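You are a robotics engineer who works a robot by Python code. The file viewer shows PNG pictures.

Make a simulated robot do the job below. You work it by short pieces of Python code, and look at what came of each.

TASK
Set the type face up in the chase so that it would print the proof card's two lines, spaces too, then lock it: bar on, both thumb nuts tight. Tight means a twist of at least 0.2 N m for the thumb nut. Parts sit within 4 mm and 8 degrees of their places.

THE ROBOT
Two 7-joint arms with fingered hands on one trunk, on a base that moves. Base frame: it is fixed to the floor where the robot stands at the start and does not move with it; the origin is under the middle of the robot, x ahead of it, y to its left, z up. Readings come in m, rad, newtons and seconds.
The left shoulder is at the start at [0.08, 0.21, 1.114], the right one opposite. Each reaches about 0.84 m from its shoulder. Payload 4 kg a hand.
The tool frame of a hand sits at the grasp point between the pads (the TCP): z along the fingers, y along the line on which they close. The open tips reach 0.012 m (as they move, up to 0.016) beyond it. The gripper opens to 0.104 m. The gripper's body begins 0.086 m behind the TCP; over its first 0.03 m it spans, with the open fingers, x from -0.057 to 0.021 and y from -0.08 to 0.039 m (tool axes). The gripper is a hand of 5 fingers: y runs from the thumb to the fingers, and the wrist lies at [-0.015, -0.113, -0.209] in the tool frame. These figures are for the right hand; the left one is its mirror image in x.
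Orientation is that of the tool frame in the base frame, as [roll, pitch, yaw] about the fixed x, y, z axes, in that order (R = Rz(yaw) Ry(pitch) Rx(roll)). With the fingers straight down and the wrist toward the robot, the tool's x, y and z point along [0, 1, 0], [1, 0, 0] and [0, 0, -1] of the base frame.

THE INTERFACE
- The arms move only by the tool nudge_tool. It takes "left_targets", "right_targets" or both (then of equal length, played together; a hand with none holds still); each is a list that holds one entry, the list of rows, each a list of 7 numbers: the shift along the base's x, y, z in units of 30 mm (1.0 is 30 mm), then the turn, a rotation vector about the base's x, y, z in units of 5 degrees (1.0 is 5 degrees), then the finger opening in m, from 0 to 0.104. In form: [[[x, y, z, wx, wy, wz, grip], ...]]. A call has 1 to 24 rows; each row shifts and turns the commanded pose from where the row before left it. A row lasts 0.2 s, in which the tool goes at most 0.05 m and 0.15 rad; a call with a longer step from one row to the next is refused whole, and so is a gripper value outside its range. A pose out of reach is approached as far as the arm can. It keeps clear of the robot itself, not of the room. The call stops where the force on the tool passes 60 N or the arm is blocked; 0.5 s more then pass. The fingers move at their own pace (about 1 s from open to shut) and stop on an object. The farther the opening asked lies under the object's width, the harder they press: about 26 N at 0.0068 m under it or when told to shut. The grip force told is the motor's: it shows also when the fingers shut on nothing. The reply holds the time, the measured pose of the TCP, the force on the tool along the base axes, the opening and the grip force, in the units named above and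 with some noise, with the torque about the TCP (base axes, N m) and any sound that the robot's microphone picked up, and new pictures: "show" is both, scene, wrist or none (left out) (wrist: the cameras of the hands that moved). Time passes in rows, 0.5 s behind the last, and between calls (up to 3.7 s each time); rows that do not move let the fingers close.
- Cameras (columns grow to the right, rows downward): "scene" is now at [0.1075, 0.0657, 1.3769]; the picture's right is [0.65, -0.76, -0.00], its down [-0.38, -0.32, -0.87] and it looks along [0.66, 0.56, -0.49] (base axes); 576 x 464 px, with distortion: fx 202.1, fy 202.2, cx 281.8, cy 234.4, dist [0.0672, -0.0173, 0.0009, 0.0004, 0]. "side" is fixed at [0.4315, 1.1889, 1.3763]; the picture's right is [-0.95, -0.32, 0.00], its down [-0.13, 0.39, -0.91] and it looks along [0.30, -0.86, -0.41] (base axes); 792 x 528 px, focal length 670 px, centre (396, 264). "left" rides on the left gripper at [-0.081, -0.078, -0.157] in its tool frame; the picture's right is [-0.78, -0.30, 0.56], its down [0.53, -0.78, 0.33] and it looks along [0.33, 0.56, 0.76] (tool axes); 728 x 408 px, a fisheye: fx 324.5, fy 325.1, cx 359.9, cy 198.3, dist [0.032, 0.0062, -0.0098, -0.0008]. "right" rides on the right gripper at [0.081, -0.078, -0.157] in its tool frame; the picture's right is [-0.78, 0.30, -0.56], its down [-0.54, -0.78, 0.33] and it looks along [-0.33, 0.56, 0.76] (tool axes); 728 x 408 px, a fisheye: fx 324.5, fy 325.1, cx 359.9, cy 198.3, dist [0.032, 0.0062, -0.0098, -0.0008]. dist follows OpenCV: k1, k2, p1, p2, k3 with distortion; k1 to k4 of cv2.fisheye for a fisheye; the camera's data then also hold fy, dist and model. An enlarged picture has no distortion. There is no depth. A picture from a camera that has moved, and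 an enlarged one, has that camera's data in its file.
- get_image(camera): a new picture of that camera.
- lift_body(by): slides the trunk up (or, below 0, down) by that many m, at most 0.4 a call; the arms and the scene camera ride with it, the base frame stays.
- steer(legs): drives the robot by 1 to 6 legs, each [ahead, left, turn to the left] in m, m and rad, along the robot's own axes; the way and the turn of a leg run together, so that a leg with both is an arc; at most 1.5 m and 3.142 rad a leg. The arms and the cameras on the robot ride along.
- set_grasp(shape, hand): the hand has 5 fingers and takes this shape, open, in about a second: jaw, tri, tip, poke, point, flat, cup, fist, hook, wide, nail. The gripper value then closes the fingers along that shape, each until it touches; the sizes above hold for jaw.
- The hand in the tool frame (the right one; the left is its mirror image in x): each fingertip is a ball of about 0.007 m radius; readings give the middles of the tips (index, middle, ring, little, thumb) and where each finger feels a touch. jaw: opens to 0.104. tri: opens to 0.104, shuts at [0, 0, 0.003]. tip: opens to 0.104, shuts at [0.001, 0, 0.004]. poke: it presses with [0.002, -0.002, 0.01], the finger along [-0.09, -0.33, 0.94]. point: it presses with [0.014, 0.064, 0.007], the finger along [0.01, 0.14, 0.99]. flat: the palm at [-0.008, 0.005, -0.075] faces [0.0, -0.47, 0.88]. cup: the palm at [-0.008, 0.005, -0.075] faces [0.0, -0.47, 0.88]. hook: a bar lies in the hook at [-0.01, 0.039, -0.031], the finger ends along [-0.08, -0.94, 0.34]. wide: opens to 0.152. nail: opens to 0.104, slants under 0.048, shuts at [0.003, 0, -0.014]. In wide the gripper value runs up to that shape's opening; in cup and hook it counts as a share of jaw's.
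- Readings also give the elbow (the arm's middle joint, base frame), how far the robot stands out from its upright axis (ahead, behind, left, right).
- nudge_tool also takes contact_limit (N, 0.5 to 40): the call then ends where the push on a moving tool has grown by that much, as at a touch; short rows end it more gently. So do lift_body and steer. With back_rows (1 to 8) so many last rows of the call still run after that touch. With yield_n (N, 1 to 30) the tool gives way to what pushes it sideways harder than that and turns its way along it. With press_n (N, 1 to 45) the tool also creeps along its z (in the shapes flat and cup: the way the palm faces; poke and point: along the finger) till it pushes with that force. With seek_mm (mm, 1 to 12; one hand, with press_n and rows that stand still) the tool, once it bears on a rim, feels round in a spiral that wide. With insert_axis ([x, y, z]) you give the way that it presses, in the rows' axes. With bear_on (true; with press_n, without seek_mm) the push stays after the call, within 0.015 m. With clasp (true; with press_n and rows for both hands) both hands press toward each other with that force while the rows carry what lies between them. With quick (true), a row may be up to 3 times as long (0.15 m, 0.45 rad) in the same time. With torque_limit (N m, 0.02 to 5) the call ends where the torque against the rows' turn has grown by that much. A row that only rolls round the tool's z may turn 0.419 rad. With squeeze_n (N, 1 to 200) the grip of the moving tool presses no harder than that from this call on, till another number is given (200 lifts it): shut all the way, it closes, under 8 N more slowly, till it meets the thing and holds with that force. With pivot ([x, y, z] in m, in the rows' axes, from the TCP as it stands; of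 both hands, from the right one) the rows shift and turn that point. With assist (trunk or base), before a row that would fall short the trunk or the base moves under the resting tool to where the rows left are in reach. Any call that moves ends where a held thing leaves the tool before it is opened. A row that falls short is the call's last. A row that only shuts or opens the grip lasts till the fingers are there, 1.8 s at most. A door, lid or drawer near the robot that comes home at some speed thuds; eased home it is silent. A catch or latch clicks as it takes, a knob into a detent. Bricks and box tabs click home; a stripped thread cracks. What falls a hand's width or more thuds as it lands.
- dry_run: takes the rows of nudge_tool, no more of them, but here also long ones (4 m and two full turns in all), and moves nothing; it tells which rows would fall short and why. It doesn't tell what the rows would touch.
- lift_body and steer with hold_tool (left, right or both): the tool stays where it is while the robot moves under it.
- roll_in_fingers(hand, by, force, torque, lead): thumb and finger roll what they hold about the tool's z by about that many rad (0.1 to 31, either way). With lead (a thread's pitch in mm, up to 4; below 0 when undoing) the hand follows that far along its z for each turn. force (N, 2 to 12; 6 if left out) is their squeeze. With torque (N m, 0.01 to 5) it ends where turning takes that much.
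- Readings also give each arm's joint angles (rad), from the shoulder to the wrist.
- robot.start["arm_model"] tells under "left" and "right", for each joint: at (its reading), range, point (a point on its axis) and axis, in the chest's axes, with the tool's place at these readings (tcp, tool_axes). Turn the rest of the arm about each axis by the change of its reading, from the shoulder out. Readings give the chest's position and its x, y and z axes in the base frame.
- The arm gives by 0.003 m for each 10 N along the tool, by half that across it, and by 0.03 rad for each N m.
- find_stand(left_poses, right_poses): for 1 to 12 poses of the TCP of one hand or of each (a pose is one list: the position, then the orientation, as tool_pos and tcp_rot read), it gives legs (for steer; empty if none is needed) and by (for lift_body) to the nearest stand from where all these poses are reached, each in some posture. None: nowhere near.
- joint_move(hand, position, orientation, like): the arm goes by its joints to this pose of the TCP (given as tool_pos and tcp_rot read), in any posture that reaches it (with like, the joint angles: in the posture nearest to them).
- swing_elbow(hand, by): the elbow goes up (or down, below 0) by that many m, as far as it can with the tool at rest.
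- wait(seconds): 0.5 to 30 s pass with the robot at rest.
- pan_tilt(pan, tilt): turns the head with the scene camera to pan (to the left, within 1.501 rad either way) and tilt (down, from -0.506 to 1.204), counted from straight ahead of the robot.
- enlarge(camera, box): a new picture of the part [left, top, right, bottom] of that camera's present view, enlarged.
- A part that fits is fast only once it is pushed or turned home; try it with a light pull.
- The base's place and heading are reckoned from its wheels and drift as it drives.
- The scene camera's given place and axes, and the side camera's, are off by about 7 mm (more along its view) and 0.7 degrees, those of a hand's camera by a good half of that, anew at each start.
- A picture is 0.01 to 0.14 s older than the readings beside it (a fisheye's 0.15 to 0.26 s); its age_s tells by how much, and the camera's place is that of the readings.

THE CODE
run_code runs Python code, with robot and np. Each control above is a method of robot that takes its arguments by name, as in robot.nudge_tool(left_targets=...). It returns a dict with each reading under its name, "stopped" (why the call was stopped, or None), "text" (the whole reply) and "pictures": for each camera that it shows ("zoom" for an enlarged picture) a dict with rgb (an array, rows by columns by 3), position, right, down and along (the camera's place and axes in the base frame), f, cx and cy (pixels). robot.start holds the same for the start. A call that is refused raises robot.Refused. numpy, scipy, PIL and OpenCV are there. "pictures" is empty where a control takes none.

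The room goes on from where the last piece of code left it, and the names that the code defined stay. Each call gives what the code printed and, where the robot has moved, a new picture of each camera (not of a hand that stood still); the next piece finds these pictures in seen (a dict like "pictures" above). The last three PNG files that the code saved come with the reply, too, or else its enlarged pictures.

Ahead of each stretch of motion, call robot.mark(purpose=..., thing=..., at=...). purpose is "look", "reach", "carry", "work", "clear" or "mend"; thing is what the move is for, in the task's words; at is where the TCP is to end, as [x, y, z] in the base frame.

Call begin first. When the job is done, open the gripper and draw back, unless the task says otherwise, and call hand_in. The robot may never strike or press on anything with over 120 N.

Request:
begin()

```text
The code runs in /workdir/runs/start0.
t: 0.0
left_tool_pos: [0.3158, 0.4887, 1.0233]
left_tcp_rot: [-3.141, 0.002, 1.571]
left_wrist_force: [0.2, 0.1, 0.1]
left_moment: [0.04, -0.01, 0.02]
left_gripper_width: 0.1037
left_gripper_force: 0.1
left_shape: jaw
left_fingertips: [[-0.0062, 0.0582, 0.0034], [0.0109, 0.0593, 0.0037], [0.0285, 0.0597, -0.0004], [0.0432, 0.0565, -0.0194], [0.0002, -0.0588, 0.0015]]
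left_joint angles: [-1.478, -1.161, 2.559, 1.812, 1.368, -1.932, -0.164]
left_elbow: [0.0441, 0.4757, 0.981]
right_tool_pos: [0.5643, 0.0375, 1.0122]
right_tcp_rot: [-3.139, 0.001, 1.572]
right_wrist_force: [0.0, 0.0, 0.0]
right_moment: [0.02, 0.0, 0.0]
right_gripper_width: 0.1035
right_gripper_force: 0.1
right_shape: jaw
right_fingertips: [[0.0055, 0.0576, 0.0034], [-0.0115, 0.0591, 0.0037], [-0.0284, 0.0585, 0.0014], [-0.0431, 0.0568, -0.0189], [0.0, -0.0588, 0.0022]]
right_joint angles: [-0.258, 1.223, -0.492, 1.323, 0.134, -1.918, 0.66]
right_elbow: [0.3496, -0.1522, 0.9933]
trunk travel left (down, up): [-0.489, 0.351]
robot x, y, heading: [0.0005, -0.0019, -0.006]
stands out: [0.641, 0.27, 0.552, 0.287]
chest position: [0.0023, 0.0024, 1.1133]
chest axes: [[1.0, 0.0, -0.0022], [0.0, 1.0, -0.0017], [0.0022, 0.0017, 1.0]]
head pan, tilt: [0.705, 0.515]
at 0 s; pictures: scene, right, left, side
```

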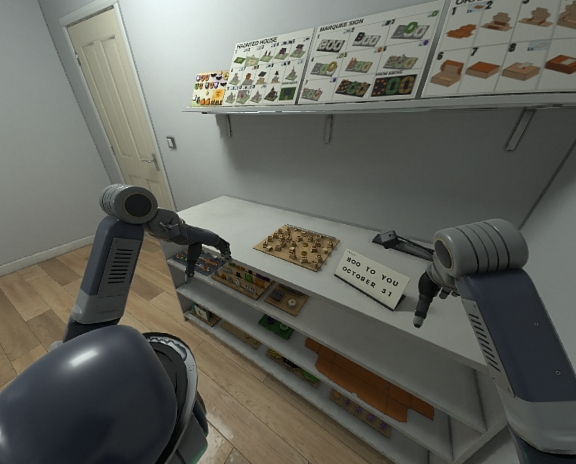

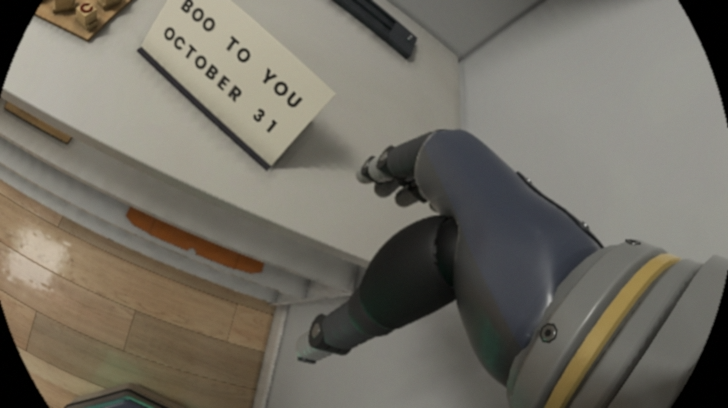

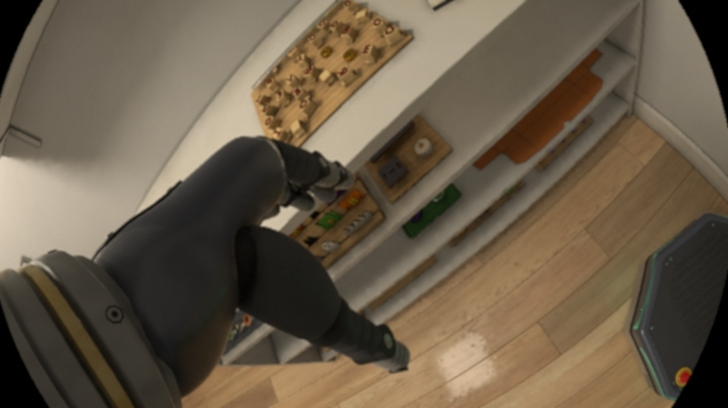

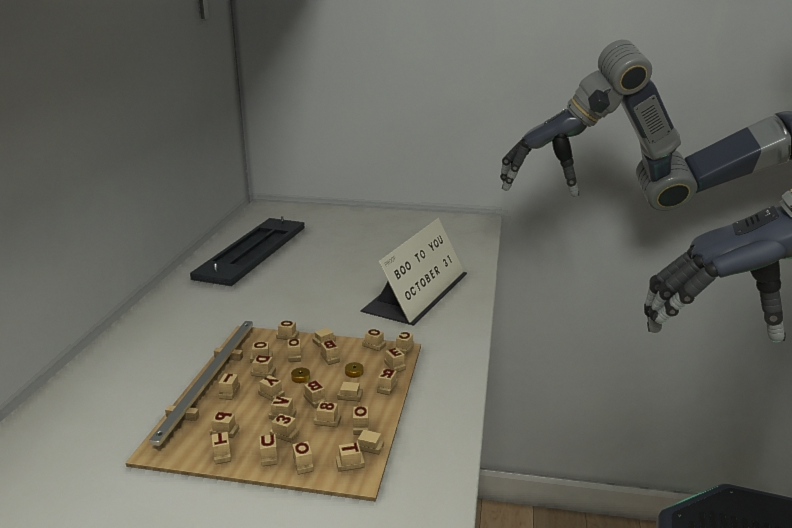

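```python
import pprint, cv2
from PIL import Image
print(robot.start.keys())
pprint.pprint(robot.start['arm_model'])
for k,v in robot.start['pictures'].items():
    print(k,{a:b for a,b in v.items() if a!='rgb'})
r1=robot.enlarge(camera='side',box=[110,300,430,510])
r2=robot.enlarge(camera='side',box=[180,200,320,300])
r3=robot.enlarge(camera='side',box=[350,210,480,330])
print({a:b for a,b in r1['pictures']['zoom'].items() if a!='rgb'}, r1['pictures']['zoom']['rgb'].shape)
print(r1['text'])
```

```text
dict_keys(['stopped', 'text', 't', 'left_tool_pos', 'left_tcp_rot', 'left_wrist_force', 'left_moment', 'left_gripper_width', 'left_gripper_force', 'left_shape', 'left_fingertips', 'left_joint angles', 'left_elbow', 'right_tool_pos', 'right_tcp_rot', 'right_wrist_force', 'right_moment', 'right_gripper_width', 'right_gripper_force', 'right_shape', 'right_fingertips', 'right_joint angles', 'right_elbow', 'trunk travel left (down, up)', 'robot x, y, heading', 'stands out', 'chest position', 'chest axes', 'head pan, tilt', 'pictures', 'arm_model'])
{'left': {'at': [-1.4776,
                 -1.16012,
                 2.55795,
                 1.81252,
                 1.36816,
                 -1.93295,
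                 -0.16406],
          'axis': [[-0.0022, -0.0017, 1.0],
                   [-0.9957, -0.0931, -0.0023],
                   [0.0845, -0.9135, 0.3979],
                   [0.8524, -0.1406, -0.5037],
                   [-0.5213, -0.152, -0.8397],
                   [0.1309, -0.9866, 0.0973],
                   [-0.6039, -0.0015, 0.797]],
          'point': [[0.0774, 0.208, 0.0706],
                    [0.0776, 0.2081, 0.0006],
                    [0.07, 0.2903, -0.0352],
                    [0.0419, 0.4745, -0.1341],
                    [0.0911, 0.4695, -0.0494],
                    [0.1975, 0.5005, 0.1219],
                    [0.2398, 0.5007, 0.0661]],
          'range': [[-1.8675, 1.8675],
                    [-1.15192, 2.16421],
                    [-2.56563, 2.56563],
                    [0.03491, 2.56563],
                    [-2.86234, 2.86234],
                    [-2.00713, 2.00713],
                    [-3.00197, 3.00197]],
          'slides': [False, False, False, False, False, False, False],
          'tcp': [0.3115, 0.4859, -0.087],
          'tool_axes': [[-0.0007, 1.0, 0.0014],
                        [1.0, 0.0007, 0.0027],
                        [0.0027, 0.0014, -1.0]]},
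 'right': {'at': [-0.25761,
                  1.22435,
                  -0.49201,
                  1.32296,
                  0.13474,
                  -1.91899,
                  0.65904],
           'axis': [[0.0022, 0.0017, -1.0],
                    [0.2547, -0.967, -0.0011],
                    [0.9103, 0.2402, -0.3372],
                    [0.3787, -0.8122, 0.4437],
                    [0.3856, 0.5743, 0.7221],
                    [0.4882, -0.7911, 0.3685],
                    [0.6044, 0.0019, -0.7967]],
           'point': [[0.0774, -0.212, 0.0699],
                     [0.0776, -0.2119, -0.0001],
                     [0.1595, -0.1903, -0.0304],
                     [0.3473, -0.1505, -0.1179],
                     [0.3675, -0.0974, -0.0379],
                     [0.4462, 0.0198, 0.1094],
                     [0.4885, 0.0199, 0.0536]],
           'range': [[-1.8675, 1.8675],
                     [-1.15192, 2.16421],
                     [-2.56563, 2.56563],
                     [0.03491, 2.56563],
                     [-2.86234, 2.86234],
                     [-2.00713, 2.00713],
                     [-3.00197, 3.00197]],
           'slides': [False, False, False, False, False, False, False],
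           'tcp': [0.5603, 0.0352, -0.0994],
           'tool_axes': [[-0.0005, 1.0, 0.002],
                         [1.0, 0.0005, 0.0032],
                         [0.0032, 0.002, -1.0]]}}
scene {'position': array([0.1075, 0.0657, 1.3769]), 'right': array([ 6.476e-01, -7.619e-01, -1.000e-04]), 'down': array([-0.3766, -0.32  , -0.8693]), 'along': array([ 0.6624,  0.5631, -0.4942]), 'f': 202.1, 'cx': 281.8, 'cy': 234.4, 'fy': 202.2, 'dist': array([ 0.0672, -0.0173,  0.0009,  0.0004,  0.    ]), 'model': 'radial', 'age_s': 0.029}
right {'position': array([0.487 , 0.1214, 1.1695]), 'right': array([ 0.2977, -0.7754,  0.5569]), 'down': array([-0.7775, -0.5354, -0.3299]), 'along': array([ 0.554 , -0.3349, -0.7622]), 'f': 324.5, 'cx': 359.9, 'cy': 198.3, 'fy': 325.1, 'dist': array([ 0.032 ,  0.0062, -0.0098, -0.0008]), 'model': 'fisheye', 'age_s': 0.186}
left {'position': array([0.2383, 0.4073, 1.1821]), 'right': array([-0.2967, -0.7763, -0.556 ]), 'down': array([-0.7778,  0.5343, -0.3309]), 'along': array([ 0.554 ,  0.3343, -0.7624]), 'f': 324.5, 'cx': 359.9, 'cy': 198.3, 'fy': 325.1, 'dist': array([ 0.032 ,  0.0062, -0.0098, -0.0008]), 'model': 'fisheye', 'age_s': 0.219}
side {'position': array([0.4315, 1.1889, 1.3763]), 'right': array([-0.9459, -0.3243,  0.    ]), 'down': array([-0.1335,  0.3893, -0.9114]), 'along': array([ 0.2956, -0.8621, -0.4115]), 'f': 669.7, 'cx': 396.0, 'cy': 264.0, 'age_s': 0.036}
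{'position': array([0.4315, 1.1889, 1.3763]), 'right': array([-0.9459, -0.3243,  0.    ]), 'down': array([-0.1335,  0.3893, -0.9114]), 'along': array([ 0.2956, -0.8621, -0.4115]), 'f': 1657.6, 'cx': 707.9, 'cy': -85.0, 'age_s': 0.036} (528, 792, 3)
2.48 times; it has an f, cx and cy of its own
at 0 s; pictures: 002_zoom.png, 003_zoom.png, 004_zoom.png
```

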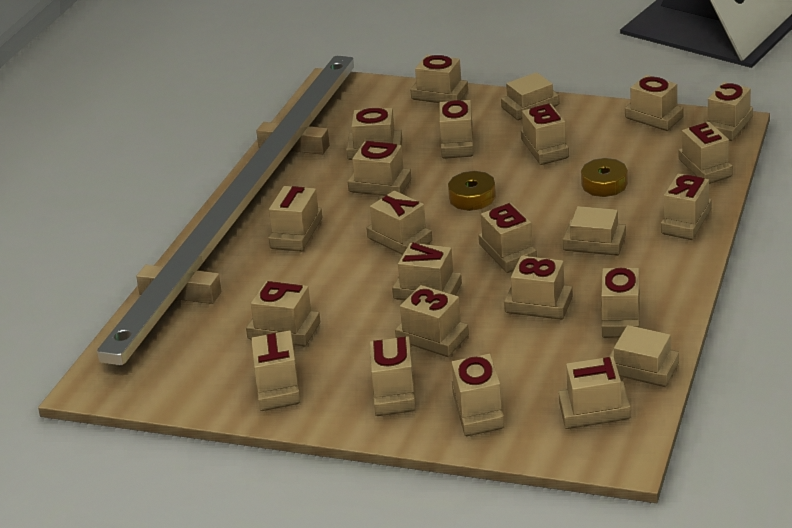

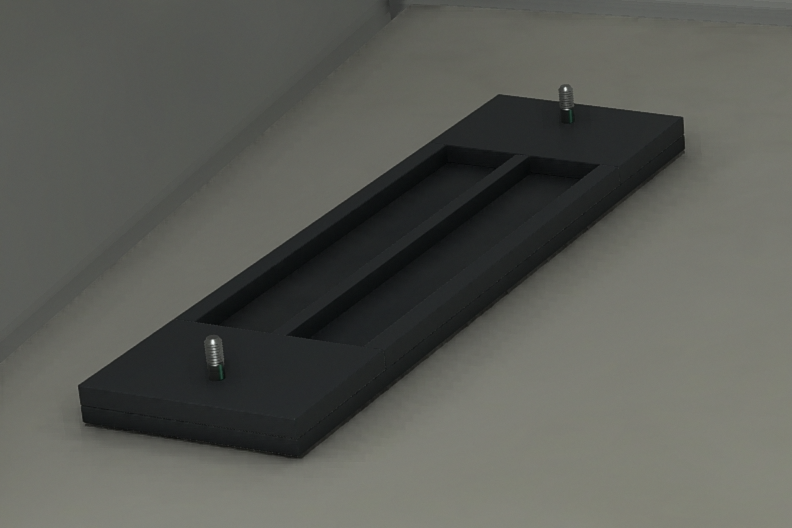

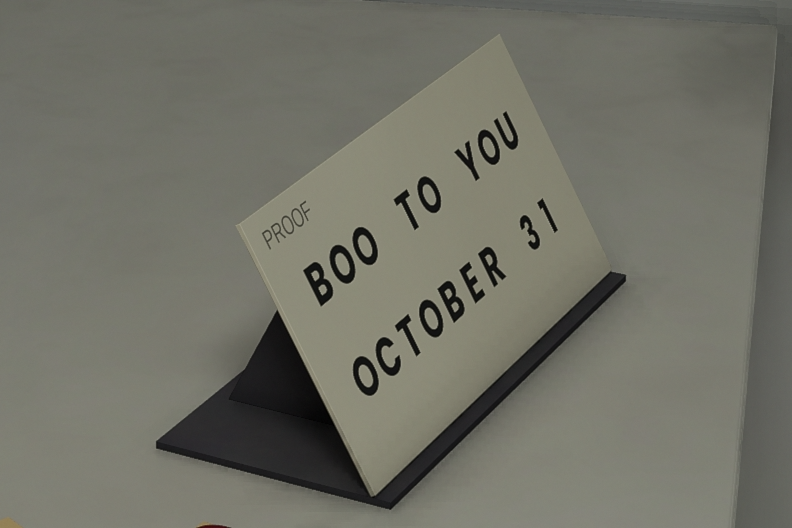

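```python
Z={}
def zoom(cam,box,name=None):
    r=robot.enlarge(camera=cam,box=[int(b) for b in box])
    p=r['pictures']['zoom']
    if name: Z[name]=p
    return p
Z['s_tray']=r1['pictures']['zoom'];Z['s_chase']=r2['pictures']['zoom'];Z['s_card']=r3['pictures']['zoom']
zoom('scene',[245,210,350,290],'h_tray')
zoom('scene',[360,210,460,290],'h_chase')
zoom('scene',[320,235,420,315],'h_card')
for k in Z: print(k,{a:b for a,b in Z[k].items() if a!='rgb'},Z[k]['rgb'].shape)
```

```text
s_tray {'position': array([0.4315, 1.1889, 1.3763]), 'right': array([-0.9459, -0.3243,  0.    ]), 'down': array([-0.1335,  0.3893, -0.9114]), 'along': array([ 0.2956, -0.8621, -0.4115]), 'f': 1657.6, 'cx': 707.9, 'cy': -85.0, 'age_s': 0.036} (528, 792, 3)
s_chase {'position': array([0.4315, 1.1889, 1.3763]), 'right': array([-0.9459, -0.3243,  0.    ]), 'down': array([-0.1335,  0.3893, -0.9114]), 'along': array([ 0.2956, -0.8621, -0.4115]), 'f': 3536.2, 'cx': 1166.9, 'cy': 337.9, 'age_s': 0.036} (528, 792, 3)
s_card {'position': array([0.4315, 1.1889, 1.3763]), 'right': array([-0.9459, -0.3243,  0.    ]), 'down': array([-0.1335,  0.3893, -0.9114]), 'along': array([ 0.2956, -0.8621, -0.4115]), 'f': 2946.9, 'cx': 312.4, 'cy': 237.6, 'age_s': 0.036} (528, 792, 3)
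h_tray {'position': array([0.1075, 0.0657, 1.3769]), 'right': array([ 6.476e-01, -7.619e-01, -1.000e-04]), 'down': array([-0.3766, -0.32  , -0.8693]), 'along': array([ 0.6624,  0.5631, -0.4942]), 'f': 1115.4, 'cx': 202.7, 'cy': 145.1, 'age_s': 0.029} (461, 576, 3)
h_chase {'position': array([0.1075, 0.0657, 1.3769]), 'right': array([ 6.476e-01, -7.619e-01, -1.000e-04]), 'down': array([-0.3766, -0.32  , -0.8693]), 'along': array([ 0.6624,  0.5631, -0.4942]), 'f': 1179.4, 'cx': -436.7, 'cy': 141.2, 'age_s': 0.029} (461, 576, 3)
h_card {'position': array([0.1075, 0.0657, 1.3769]), 'right': array([ 6.476e-01, -7.619e-01, -1.000e-04]), 'down': array([-0.3766, -0.32  , -0.8693]), 'along': array([ 0.6624,  0.5631, -0.4942]), 'f': 1178.2, 'cx': -214.3, 'cy': -2.9, 'age_s': 0.029} (461, 576, 3)
at 0 s; pictures: 005_zoom.png, 006_zoom.png, 007_zoom.png
```

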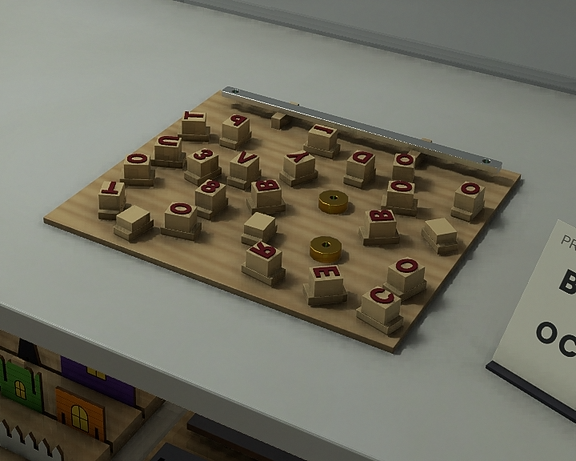

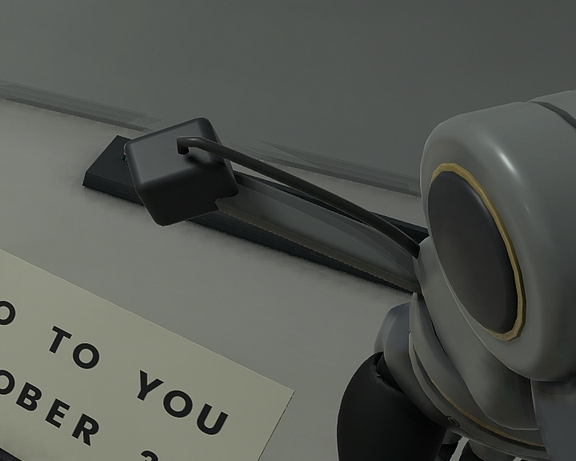

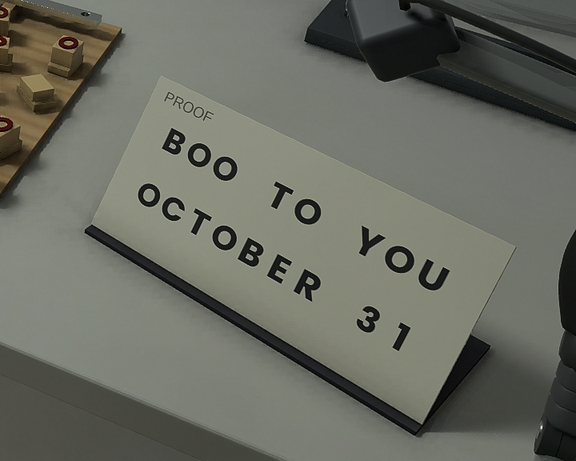

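```python
def ray(p,u,v):
    x=(u-p['cx'])/p['f']; y=(v-p['cy'])/p.get('fy',p['f'])
    if p.get('model')=='fisheye':
        q=cv2.fisheye.undistortPoints(np.array([[[x,y]]],float),np.eye(3),np.array(p['dist'],float))[0,0]; x,y=q
    elif p.get('model')=='radial':
        q=cv2.undistortPoints(np.array([[[x,y]]],float),np.eye(3),np.array(p['dist'],float))[0,0]; x,y=q
    d=x*np.array(p['right'])+y*np.array(p['down'])+np.array(p['along'])
    return np.array(p['position'],float),d/np.linalg.norm(d)
def proj(p,P):
    P=np.atleast_2d(np.array(P,float))-p['position']
    c=np.stack([P@p['right'],P@p['down'],P@p['along']],1)
    x=c[:,0]/c[:,2];y=c[:,1]/c[:,2]
    if p.get('model')=='fisheye':
        r=np.hypot(c[:,0],c[:,1]);th=np.arctan2(r,c[:,2]);k=p['dist']
        td=th*(1+k[0]*th**2+k[1]*th**4+k[2]*th**6+k[3]*th**8)
        x=c[:,0]/np.maximum(r,1e-9)*td;y=c[:,1]/np.maximum(r,1e-9)*td
    elif p.get('model')=='radial':
        k=p['dist'];r2=x*x+y*y;s=1+k[0]*r2+k[1]*r2**2+k[4]*r2**3
        x,y=x*s+2*k[2]*x*y+k[3]*(r2+2*x*x), y*s+k[2]*(r2+2*y*y)+2*k[3]*x*y
    return np.stack([x*p['f']+p['cx'],y*p.get('fy',p['f'])+p['cy']],1)
def onz(p,u,v,z):
    o,d=ray(p,u,v); return o+d*(z-o[2])/d[2]
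def tri(obs):
    A=np.zeros((3,3));b=np.zeros(3);R=[]
    for p,u,v in obs:
        o,d=ray(p,u,v);M=np.eye(3)-np.outer(d,d);A+=M;b+=M@o;R.append((o,M))
    X=np.linalg.solve(A,b)
    return X,[round(float(np.linalg.norm(M@(X-o))),4) for o,M in R]
np.set_printoptions(precision=4,suppress=True,linewidth=160)
for a,b in [((39,409),(222,92)),((658,494),(44,219)),((770,113),(395,348)),((315,68),(522,174)),((471,184),(333,198)),((604,170),(325,246)),((121,335),(235,90)),((337,65),(486,160))]:
    print(tri([(Z['s_tray'],*a),(Z['h_tray'],*b)]))
print('card')
for a,b in [((239,225),(162,76)),((499,34),(516,246)),((391,503),(85,228)),((626,275),(417,430))]:
    print(tri([(Z['s_card'],*a),(Z['h_card'],*b)]))
print('chase')
for a,b in [((78,385),(117,135)),((301,457),(82,186))]:
    print(tri([(Z['s_chase'],*a),(Z['h_chase'],*b)]))
```

```text
(array([0.9137, 0.7218, 0.8537]), [0.0041, 0.0041])
(array([0.6262, 0.6806, 0.8562]), [0.003, 0.003])
(array([0.6735, 0.3642, 0.8562]), [0.002, 0.002])
(array([0.9596, 0.4067, 0.8556]), [0.0036, 0.0036])
(array([0.8011, 0.5056, 0.8654]), [0.0034, 0.0034])
(array([0.7371, 0.4692, 0.8655]), [0.0035, 0.0035])
(array([0.8914, 0.687 , 0.8757]), [0.0038, 0.0038])
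(array([0.9286, 0.4292, 0.8756]), [0.0035, 0.0035])
card
(array([0.7638, 0.2969, 0.9497]), [0.002, 0.002])
(array([0.7294, 0.0801, 0.9502]), [0.0014, 0.0014])
(array([0.7028, 0.3073, 0.8541]), [0.0019, 0.0019])
(array([0.6691, 0.0895, 0.8538]), [0.0011, 0.0011])
chase
(array([1.1297, 0.2832, 0.8651]), [0.0046, 0.0046])
(array([1.0459, 0.2818, 0.8512]), [0.0041, 0.0041])
at 0 s; pictures: none, as the robot has not moved
```

```python
S=robot.start['pictures']
for uv in [(502,212),(478,527),(249,199),(0,412)]:
    print('table',uv,onz(S['side'],*uv,0.85))
for uv in [(78,385),(296,422),(684,117),(499,94),(196,321),(445,145),(603,164),(373,346),(215,377),(567,122),(285,335),(298,337),(516,154),(529,156)]:
    print('chase',uv,onz(Z['s_chase'],*uv,0.866))
for uv in [(82,423),(301,457),(685,151)]:
    print('chase bot',uv,onz(Z['s_chase'],*uv,0.85))
def ortho(p,x0,x1,y0,y1,z,res=0.0005):
    # image up = +x, image right = -y
    xs=np.arange(x1,x0,-res);ys=np.arange(y1,y0,-res)
    X,Y=np.meshgrid(xs,ys,indexing='ij')
    P=np.stack([X.ravel(),Y.ravel(),np.full(X.size,z)],1)
    uv=proj(p,P).astype(np.float32).reshape(len(xs),len(ys),2)
    return cv2.remap(p['rgb'],uv[...,0],uv[...,1],cv2.INTER_CUBIC)
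Image.fromarray(ortho(Z['s_tray'],0.6,1.0,0.33,0.75,0.88,0.0004)).save('o1.png')
Image.fromarray(ortho(S['side'],0.4,1.3,-0.4,0.8,0.85,0.001)).save('o2.png')
```

```text
table (502, 212) [ 0.6728 -0.2687  0.85  ]
table (478, 527) [0.5186 0.6766 0.85  ]
table (249, 199) [ 1.2725 -0.1612  0.85  ]
table (0, 412) [1.1403 0.6872 0.85  ]
chase (78, 385) [1.1363 0.277  0.866 ]
chase (296, 422) [1.0504 0.2783 0.866 ]
chase (684, 117) [ 1.0548 -0.0231  0.866 ]
chase (499, 94) [ 1.1391 -0.0226  0.866 ]
chase (196, 321) [1.1283 0.2176 0.866 ]
chase (445, 145) [1.1311 0.0363 0.866 ]
chase (603, 164) [1.0619 0.0345 0.866 ]
chase (373, 346) [1.0579 0.2161 0.866 ]
chase (215, 377) [1.0957 0.2562 0.866 ]
chase (567, 122) [ 1.0972 -0.0026  0.866 ]
chase (285, 335) [1.0919 0.2179 0.866 ]
chase (298, 337) [1.0867 0.218  0.866 ]
chase (516, 154) [1.0995 0.0359 0.866 ]
chase (529, 156) [1.0936 0.0362 0.866 ]
chase bot (82, 423) [1.1389 0.2743 0.85  ]
chase bot (301, 457) [1.0536 0.273  0.85  ]
chase bot (685, 151) [ 1.0566 -0.0257  0.85  ]
at 0 s; pictures: o1.png, o2.png
```

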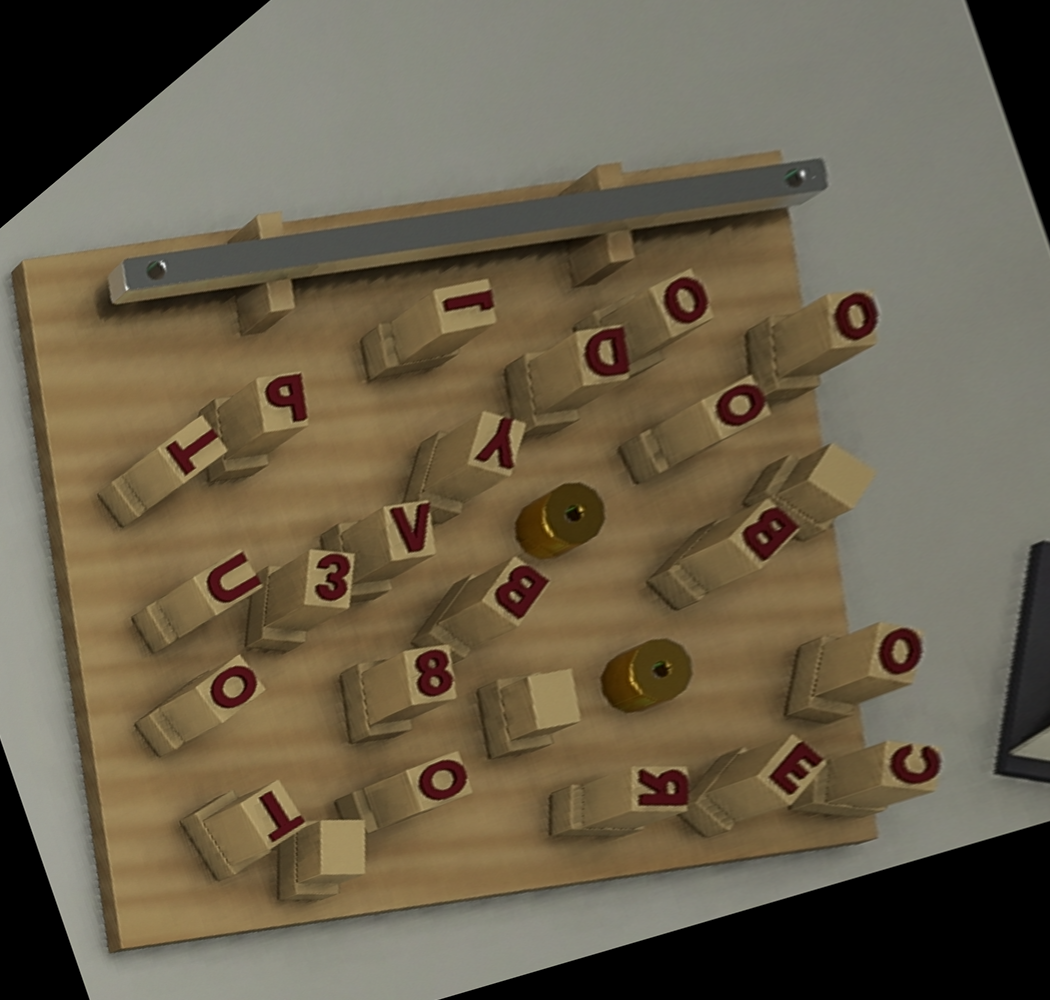

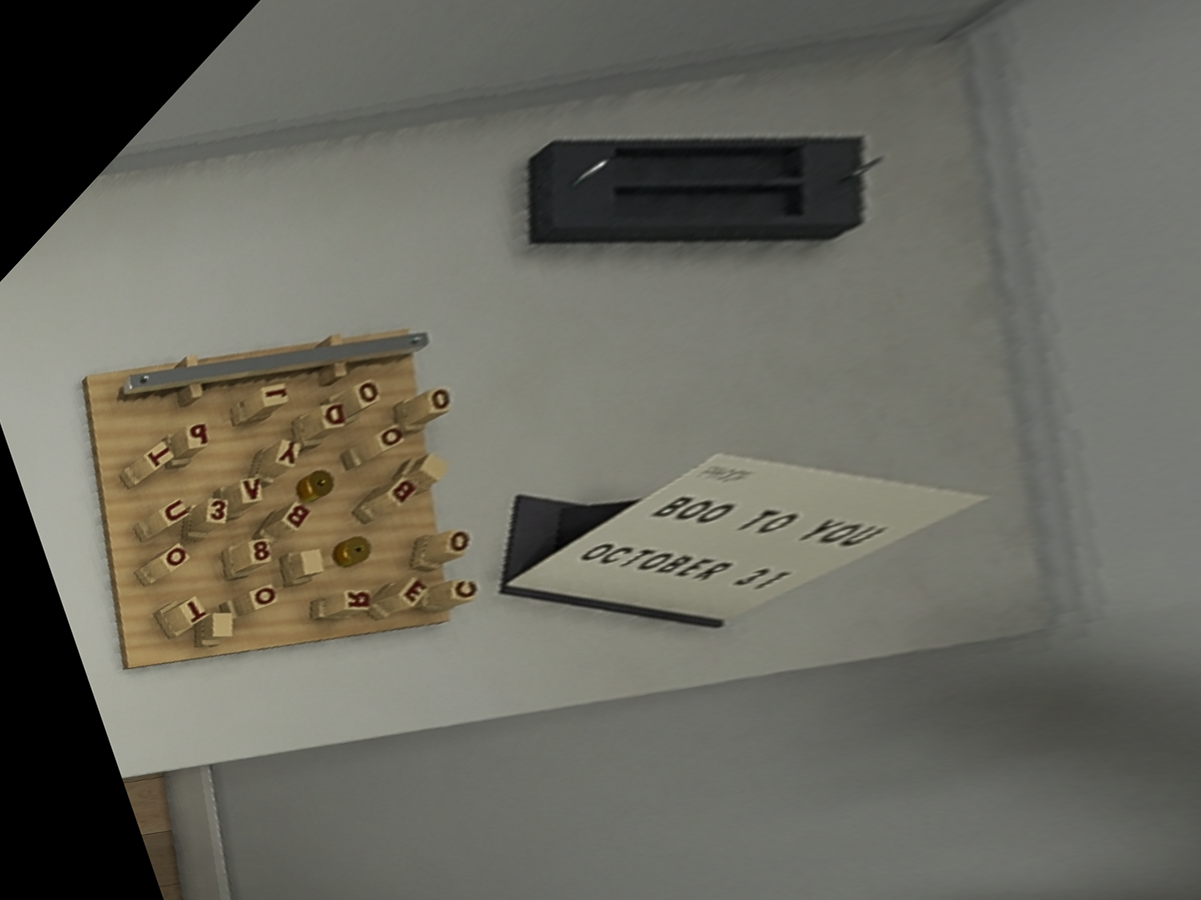

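```python
import time,datetime
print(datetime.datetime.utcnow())
def mosaic(cam,box,tile=(132,88),step=(120,80)):
    tiles=[]
    ys=list(range(box[1],box[3]-tile[1]+step[1],step[1])); xs=list(range(box[0],box[2]-tile[0]+step[0],step[0]))
    for y in ys:
        for x in xs:
            tiles.append(zoom(cam,[x,y,x+tile[0],y+tile[1]]))
    return tiles
tl=mosaic('side',[120,305,430,505])
print([(round(t['f']),round(t['cx'],1),round(t['cy'],1)) for t in tl])
def stitch(tl):
    f=tl[0]['f'];cx=max(t['cx'] for t in tl);cy=max(t['cy'] for t in tl)
    h,w=tl[0]['rgb'].shape[:2]
    W=int(round(cx-min(t['cx'] for t in tl)))+w;H=int(round(cy-min(t['cy'] for t in tl)))+h
    im=np.zeros((H,W,3),np.uint8)
    for t in tl:
        ox=int(round(cx-t['cx']));oy=int(round(cy-t['cy']))
        im[oy:oy+h,ox:ox+w]=t['rgb']
    p=dict(tl[0]);p['rgb']=im;p['cx']=cx;p['cy']=cy
    return p
Z['S']=stitch(tl);print(Z['S']['rgb'].shape)
Image.fromarray(Z['S']['rgb'][:800,850:1900]).save('a.png')
Image.fromarray(Z['S']['rgb'][350:1200,400:1700]).save('b.png')
Image.fromarray(Z['S']['rgb'][:1000,:1000]).save('c.png')
```

```text
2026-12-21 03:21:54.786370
Traceback (most recent call last):
  File "code5", line 10, in <module>
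    tl=mosaic('side',[120,305,430,505])
  File "code5", line 8, in mosaic
    tiles.append(zoom(cam,[x,y,x+tile[0],y+tile[1]]))
                 ~~~~^^^^^^^^^^^^^^^^^^^^^^^^^^^^^^^
  File "code2", line 3, in zoom
    r=robot.enlarge(camera=cam,box=[int(b) for b in box])
Refused: 553 is not a number from 0 to 528
at 0 s; pictures: 011_zoom.png, 012_zoom.png, 013_zoom.png
```

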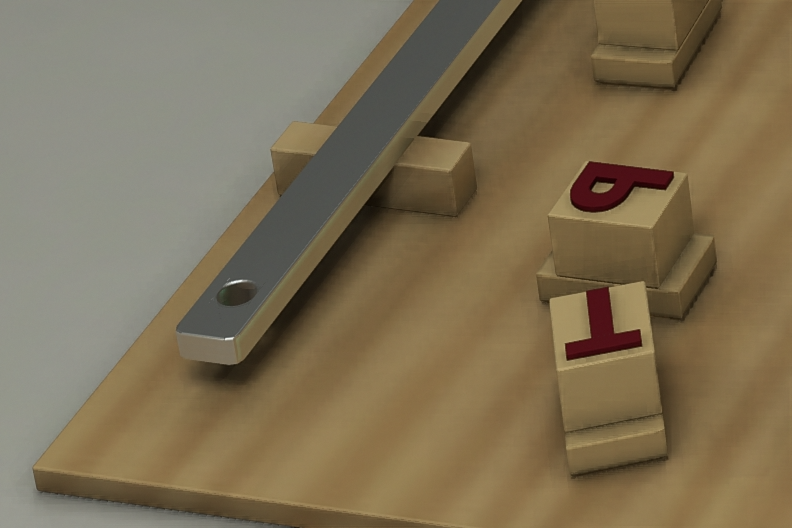

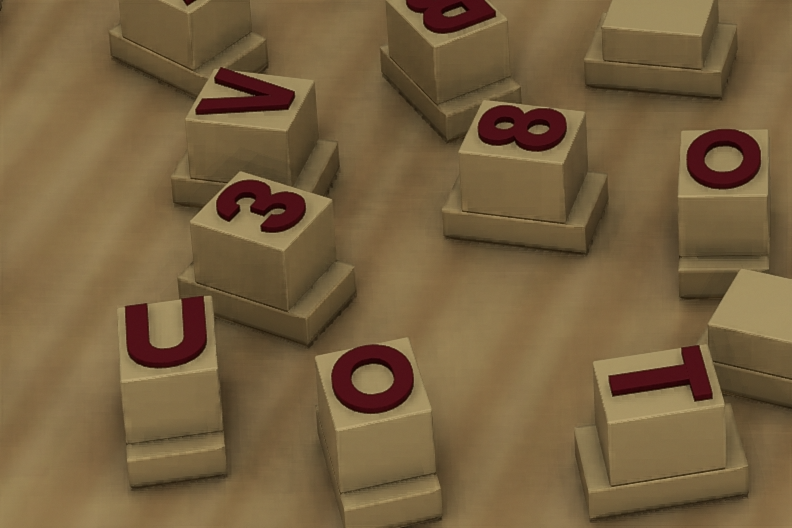

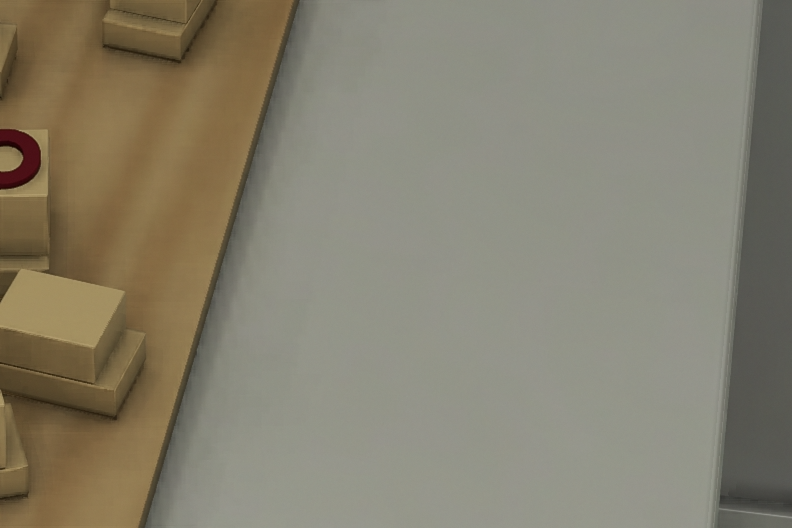

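```python
def stitch(tl):
    f=tl[0]['f'];cx=max(t['cx'] for t in tl);cy=max(t['cy'] for t in tl)
    h,w=tl[0]['rgb'].shape[:2]
    W=int(round(cx-min(t['cx'] for t in tl)))+w;H=int(round(cy-min(t['cy'] for t in tl)))+h
    im=np.zeros((H,W,3),np.uint8)
    for t in tl:
        ox=int(round(cx-t['cx']));oy=int(round(cy-t['cy']))
        im[oy:oy+h,ox:ox+w]=t['rgb']
    p=dict(tl[0]);p['rgb']=im;p['cx']=cx;p['cy']=cy
    return p
def side_mosaic(xs,ys):
    tl=[zoom('side',[x,y,x+132,y+88]) for y in ys for x in xs]
    return stitch(tl)
Z['S']=side_mosaic([120,210,300],[305,365,420]);print(Z['S']['rgb'].shape,Z['S']['f'],Z['S']['cx'],Z['S']['cy'])
Z['C']=zoom('side',[182,205,314,293])
Image.fromarray(Z['S']['rgb'][:700,700:1900]).save('a.png')
Image.fromarray(Z['S']['rgb'][400:1200,400:1700]).save('b.png')
im=Z['C']['rgb'].astype(float); Image.fromarray(cv2.resize(np.clip((im/255)**0.6*255*1.3,0,255).astype(np.uint8),None,fx=2,fy=2,interpolation=cv2.INTER_CUBIC)).save('c.png')
```

```text
(1218, 1872, 3) 4018.4 1656.0 -246.0
at 0 s; pictures: a.png, b.png, c.png
```

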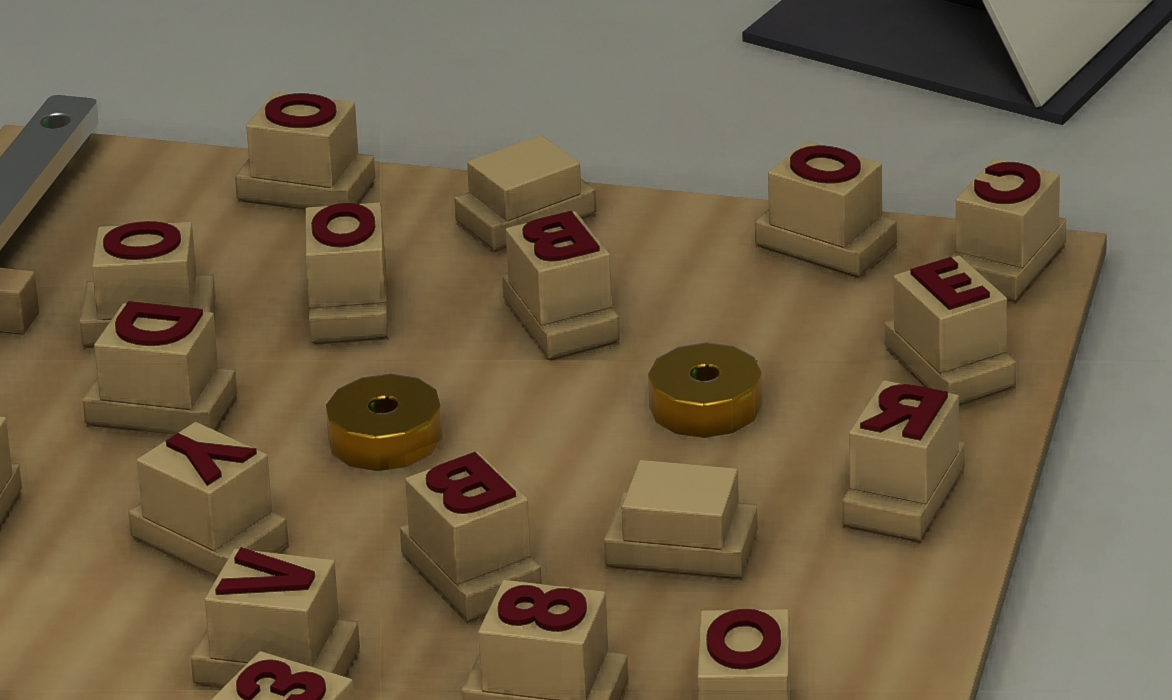

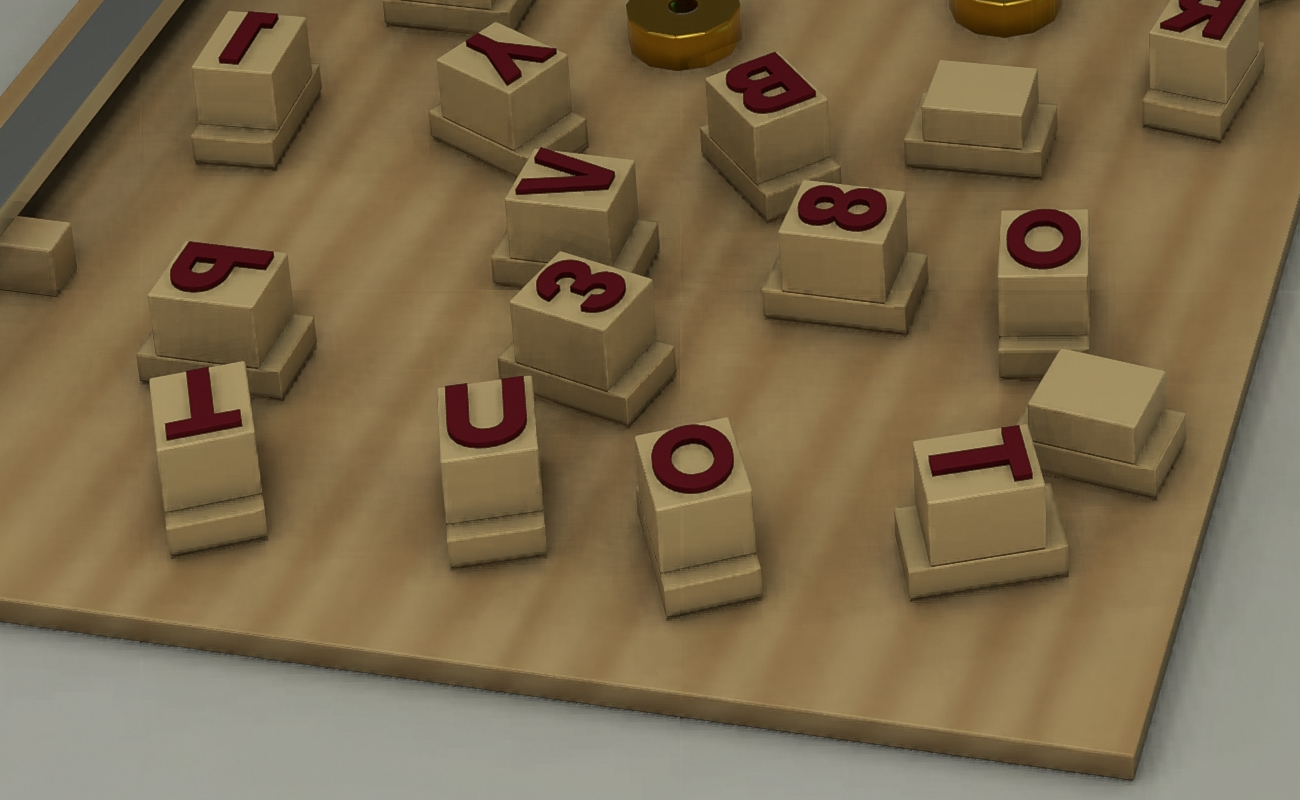

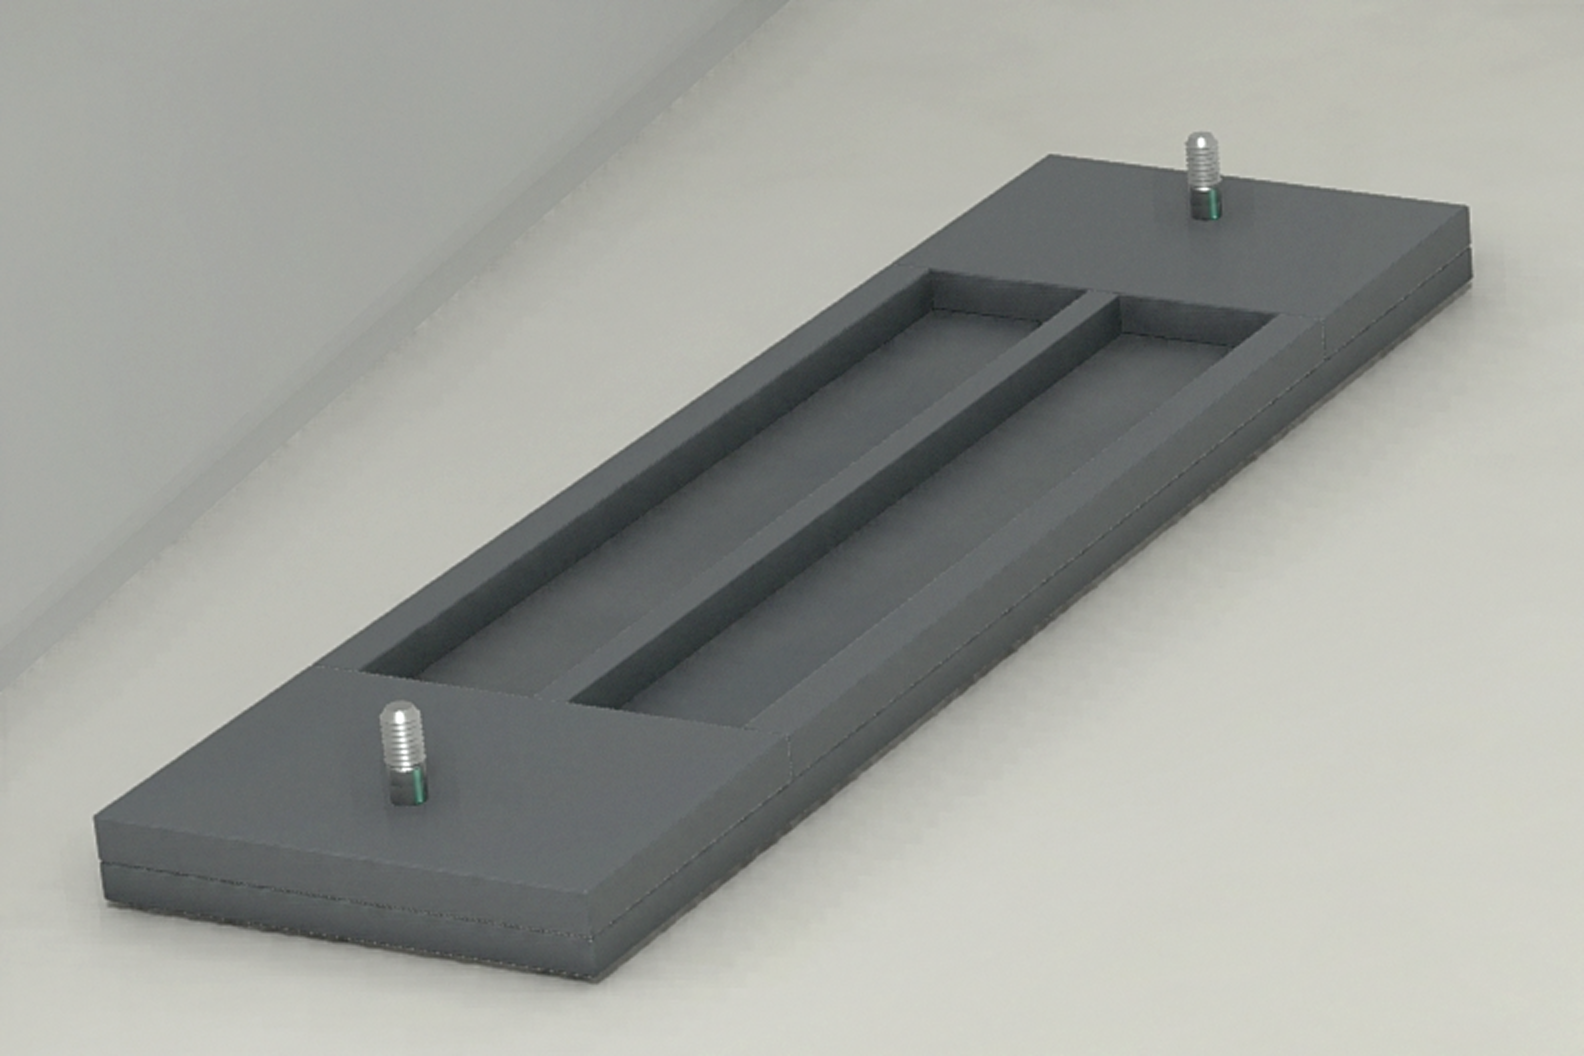

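```python
from scipy.optimize import least_squares
from scipy.spatial.transform import Rotation as Rot
def Rz(a): c,s=np.cos(a),np.sin(a); return np.array([[c,-s,0],[s,c,0],[0,0,1]])
ZT=0.855
# local x = long axis
obs8=[((1,-1,'t'),(796,180)),((-1,-1,'t'),(906,191)),((-1,1,'t'),(891,244)),((1,1,'t'),(779,235)),((1,1,'b'),(783,293)),((-1,1,'b'),(885,302)),((1,1,'f'),(763,287)),((-1,1,'f'),(908,303)),((-1,-1,'f'),(928,255)),((1,1,'g'),(765,317)),((-1,1,'g'),(906,333))]
obsS=[((1,-1,'s'),(940,61)),((-1,-1,'s'),(1038,68)),((-1,1,'s'),(1025,112)),((1,1,'s'),(922,103)),((1,1,'b'),(923,141)),((-1,1,'b'),(1022,148)),((1,1,'f'),(906,139)),((-1,1,'f'),(1043,149)),((-1,-1,'f'),(1057,105)),((1,1,'g'),(906,166)),((-1,1,'g'),(1041,177))]
obsU=[((1,1,'t'),(438,387)),((1,-1,'t'),(531,377)),((-1,-1,'t'),(536,448)),((-1,1,'t'),(440,459)),((-1,1,'b'),(445,523)),((-1,-1,'b'),(539,512)),((-1,1,'f'),(447,540)),((-1,-1,'f'),(545,528)),((-1,1,'g'),(450,567)),((-1,-1,'g'),(546,555))]
def res(q):
    L,W,H,l,w,h,hs=q[:7];out=[]
    for i,ob in enumerate([obs8,obsS,obsU]):
        x,y,a=q[7+3*i:10+3*i]
        for (sx,sy,k),uv in ob:
            P={'t':[sx*l/2,sy*w/2,h],'s':[sx*l/2,sy*w/2,hs],'b':[sx*l/2,sy*w/2,H],'f':[sx*L/2,sy*W/2,H],'g':[sx*L/2,sy*W/2,0]}[k]
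            out+=list(proj(Z['S'],Rz(a)@P+[x,y,ZT])[0]-np.array(uv)-400)
    return out
s=least_squares(res,[.028,.018,.006,.02,.017,.02,.016,.73,.58,0.1,.72,.53,0.1,.77,.66,-1.0]);print(s.x,np.round(s.fun,1))
# chase (2x picture)
obsC=[('o',1,1,2,(93,817)),('o',-1,1,2,(590,893)),('o',-1,-1,2,(1468,207)),('o',1,-1,2,(1050,154)),('o',1,1,1,(99,862)),('o',-1,1,1,(594,939)),('o',-1,-1,1,(1471,245)),('o',1,1,0,(104,900)),('o',-1,1,0,(598,979)),('o',-1,-1,0,(1473,278)),
('i',1,1,2,(358,672)),('i',1,-1,2,(931,269)),('i',-1,-1,2,(1281,315)),('i',-1,1,2,(742,727)),('i',1,-1,1,(935,309)),('r',-1,1,2,(567,702)),('r',1,1,2,(535,697)),('r',-1,-1,2,(1120,294)),('r',1,-1,2,(1090,290)),('r',-1,-1,1,(1122,333)),('s',0,1,3,(400,706)),('s',0,-1,3,(1201,135)),('s',0,1,2,(409,797)),('s',0,-1,2,(1208,214))]
def resC(q):
    x,y,a,ox,oy,ix,iy,rx,sy_,h1,h2,h3=q;out=[]
    for k,sx,sy,lv,uv in obsC:
        z=[0,h1,h2,h3][lv]
        P={'o':[sx*ox/2,sy*oy/2,z],'i':[sx*ix/2,sy*iy/2,z],'r':[sx*rx/2,sy*iy/2,z],'s':[0,sy*sy_/2,z]}[k]
        out+=list(proj(Z['C'],Rz(a)@P+[x,y,0.85])[0]-(np.array(uv)-0.5)/2)
    return out
sC=least_squares(resC,[1.095,.127,0,.085,.3,.07,.18,.006,.26,.006,.013,.03]);print(sC.x,np.round(sC.fun,1))
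```

```text
[ 0.0303  0.0176  0.0069  0.0222  0.0175  0.0218  0.0162  0.7318  0.5744  0.1783  0.7255  0.5163  0.1895  0.7693  0.6556 -1.0417] [ 4.5  1.6 -0.8  0.4 -5.7 -1.2 -0.3 -2.3 -0.8 -0.8  3.   0.5  0.1  3.4 -0.7  1.5 -1.3 -3.  -0.2  0.9  2.5 -1.  -1.  -2.1  0.3 -1.  -2.1  1.3 -0.2  1.8  0.3
 -0.6  1.9  0.9 -1.  -0.1 -0.7  1.5  0.3 -1.4  0.2 -0.6  2.   0.   0.6 -0.4 -0.1 -2.  -0.8  1.4  0.5  2.6  2.   1.3  1.9 -0.   0.2 -1.4 -3.1 -1.9  0.3  0.6
 -1.4 -0. ]
[1.0981 0.1229 0.0114 0.0846 0.301  0.068  0.1829 0.0057 0.2613 0.0065 0.0141 0.0296] [ 0.3 -0.5 -0.8 -0.3  1.  -1.  -0.7 -0.2  0.5 -0.3 -0.2 -0.2  0.7 -0.3  0.7  0.2  0.  -0.4  0.7  0.1  0.1 -0.3 -0.   0.3 -0.6 -0.5  0.4  0.4 -0.2  0.3 -0.9
 -0.2 -1.1 -0.  -0.5 -0.2 -0.2 -0.1  0.1  0.4 -0.1  0.3  0.1 -0.3  1.1  1.7 -0.4  1. ]
at 0 s; pictures: none, as the robot has not moved
```

```python
p=zoom('side',[480,110,612,210],'hand_r')
p=zoom('side',[630,240,792,350],'hand_l')
def ortho2(p,x0,x1,y0,y1,z,res):
    return ortho(p,x0,x1,y0,y1,z,res)
ims=[ortho(S[c],-0.4,0.8,-0.6,0.6,0.25,0.002) for c in ['left','right','side']]
Image.fromarray(np.hstack(ims)).save('c.png')
Image.fromarray(Z['hand_r']['rgb']).save('a.png');Image.fromarray(Z['hand_l']['rgb']).save('b.png')
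print(tri([(S['side'],661,519),(S['left'],648,257)]),tri([(S['side'],720,486),(S['left'],712,213)]))
```

```text
(array([0.2594, 0.1822, 0.4651]), [0.0171, 0.0171]) (array([0.1944, 0.0113, 0.4494]), [0.036, 0.036])
at 0 s; pictures: c.png, a.png, b.png
```

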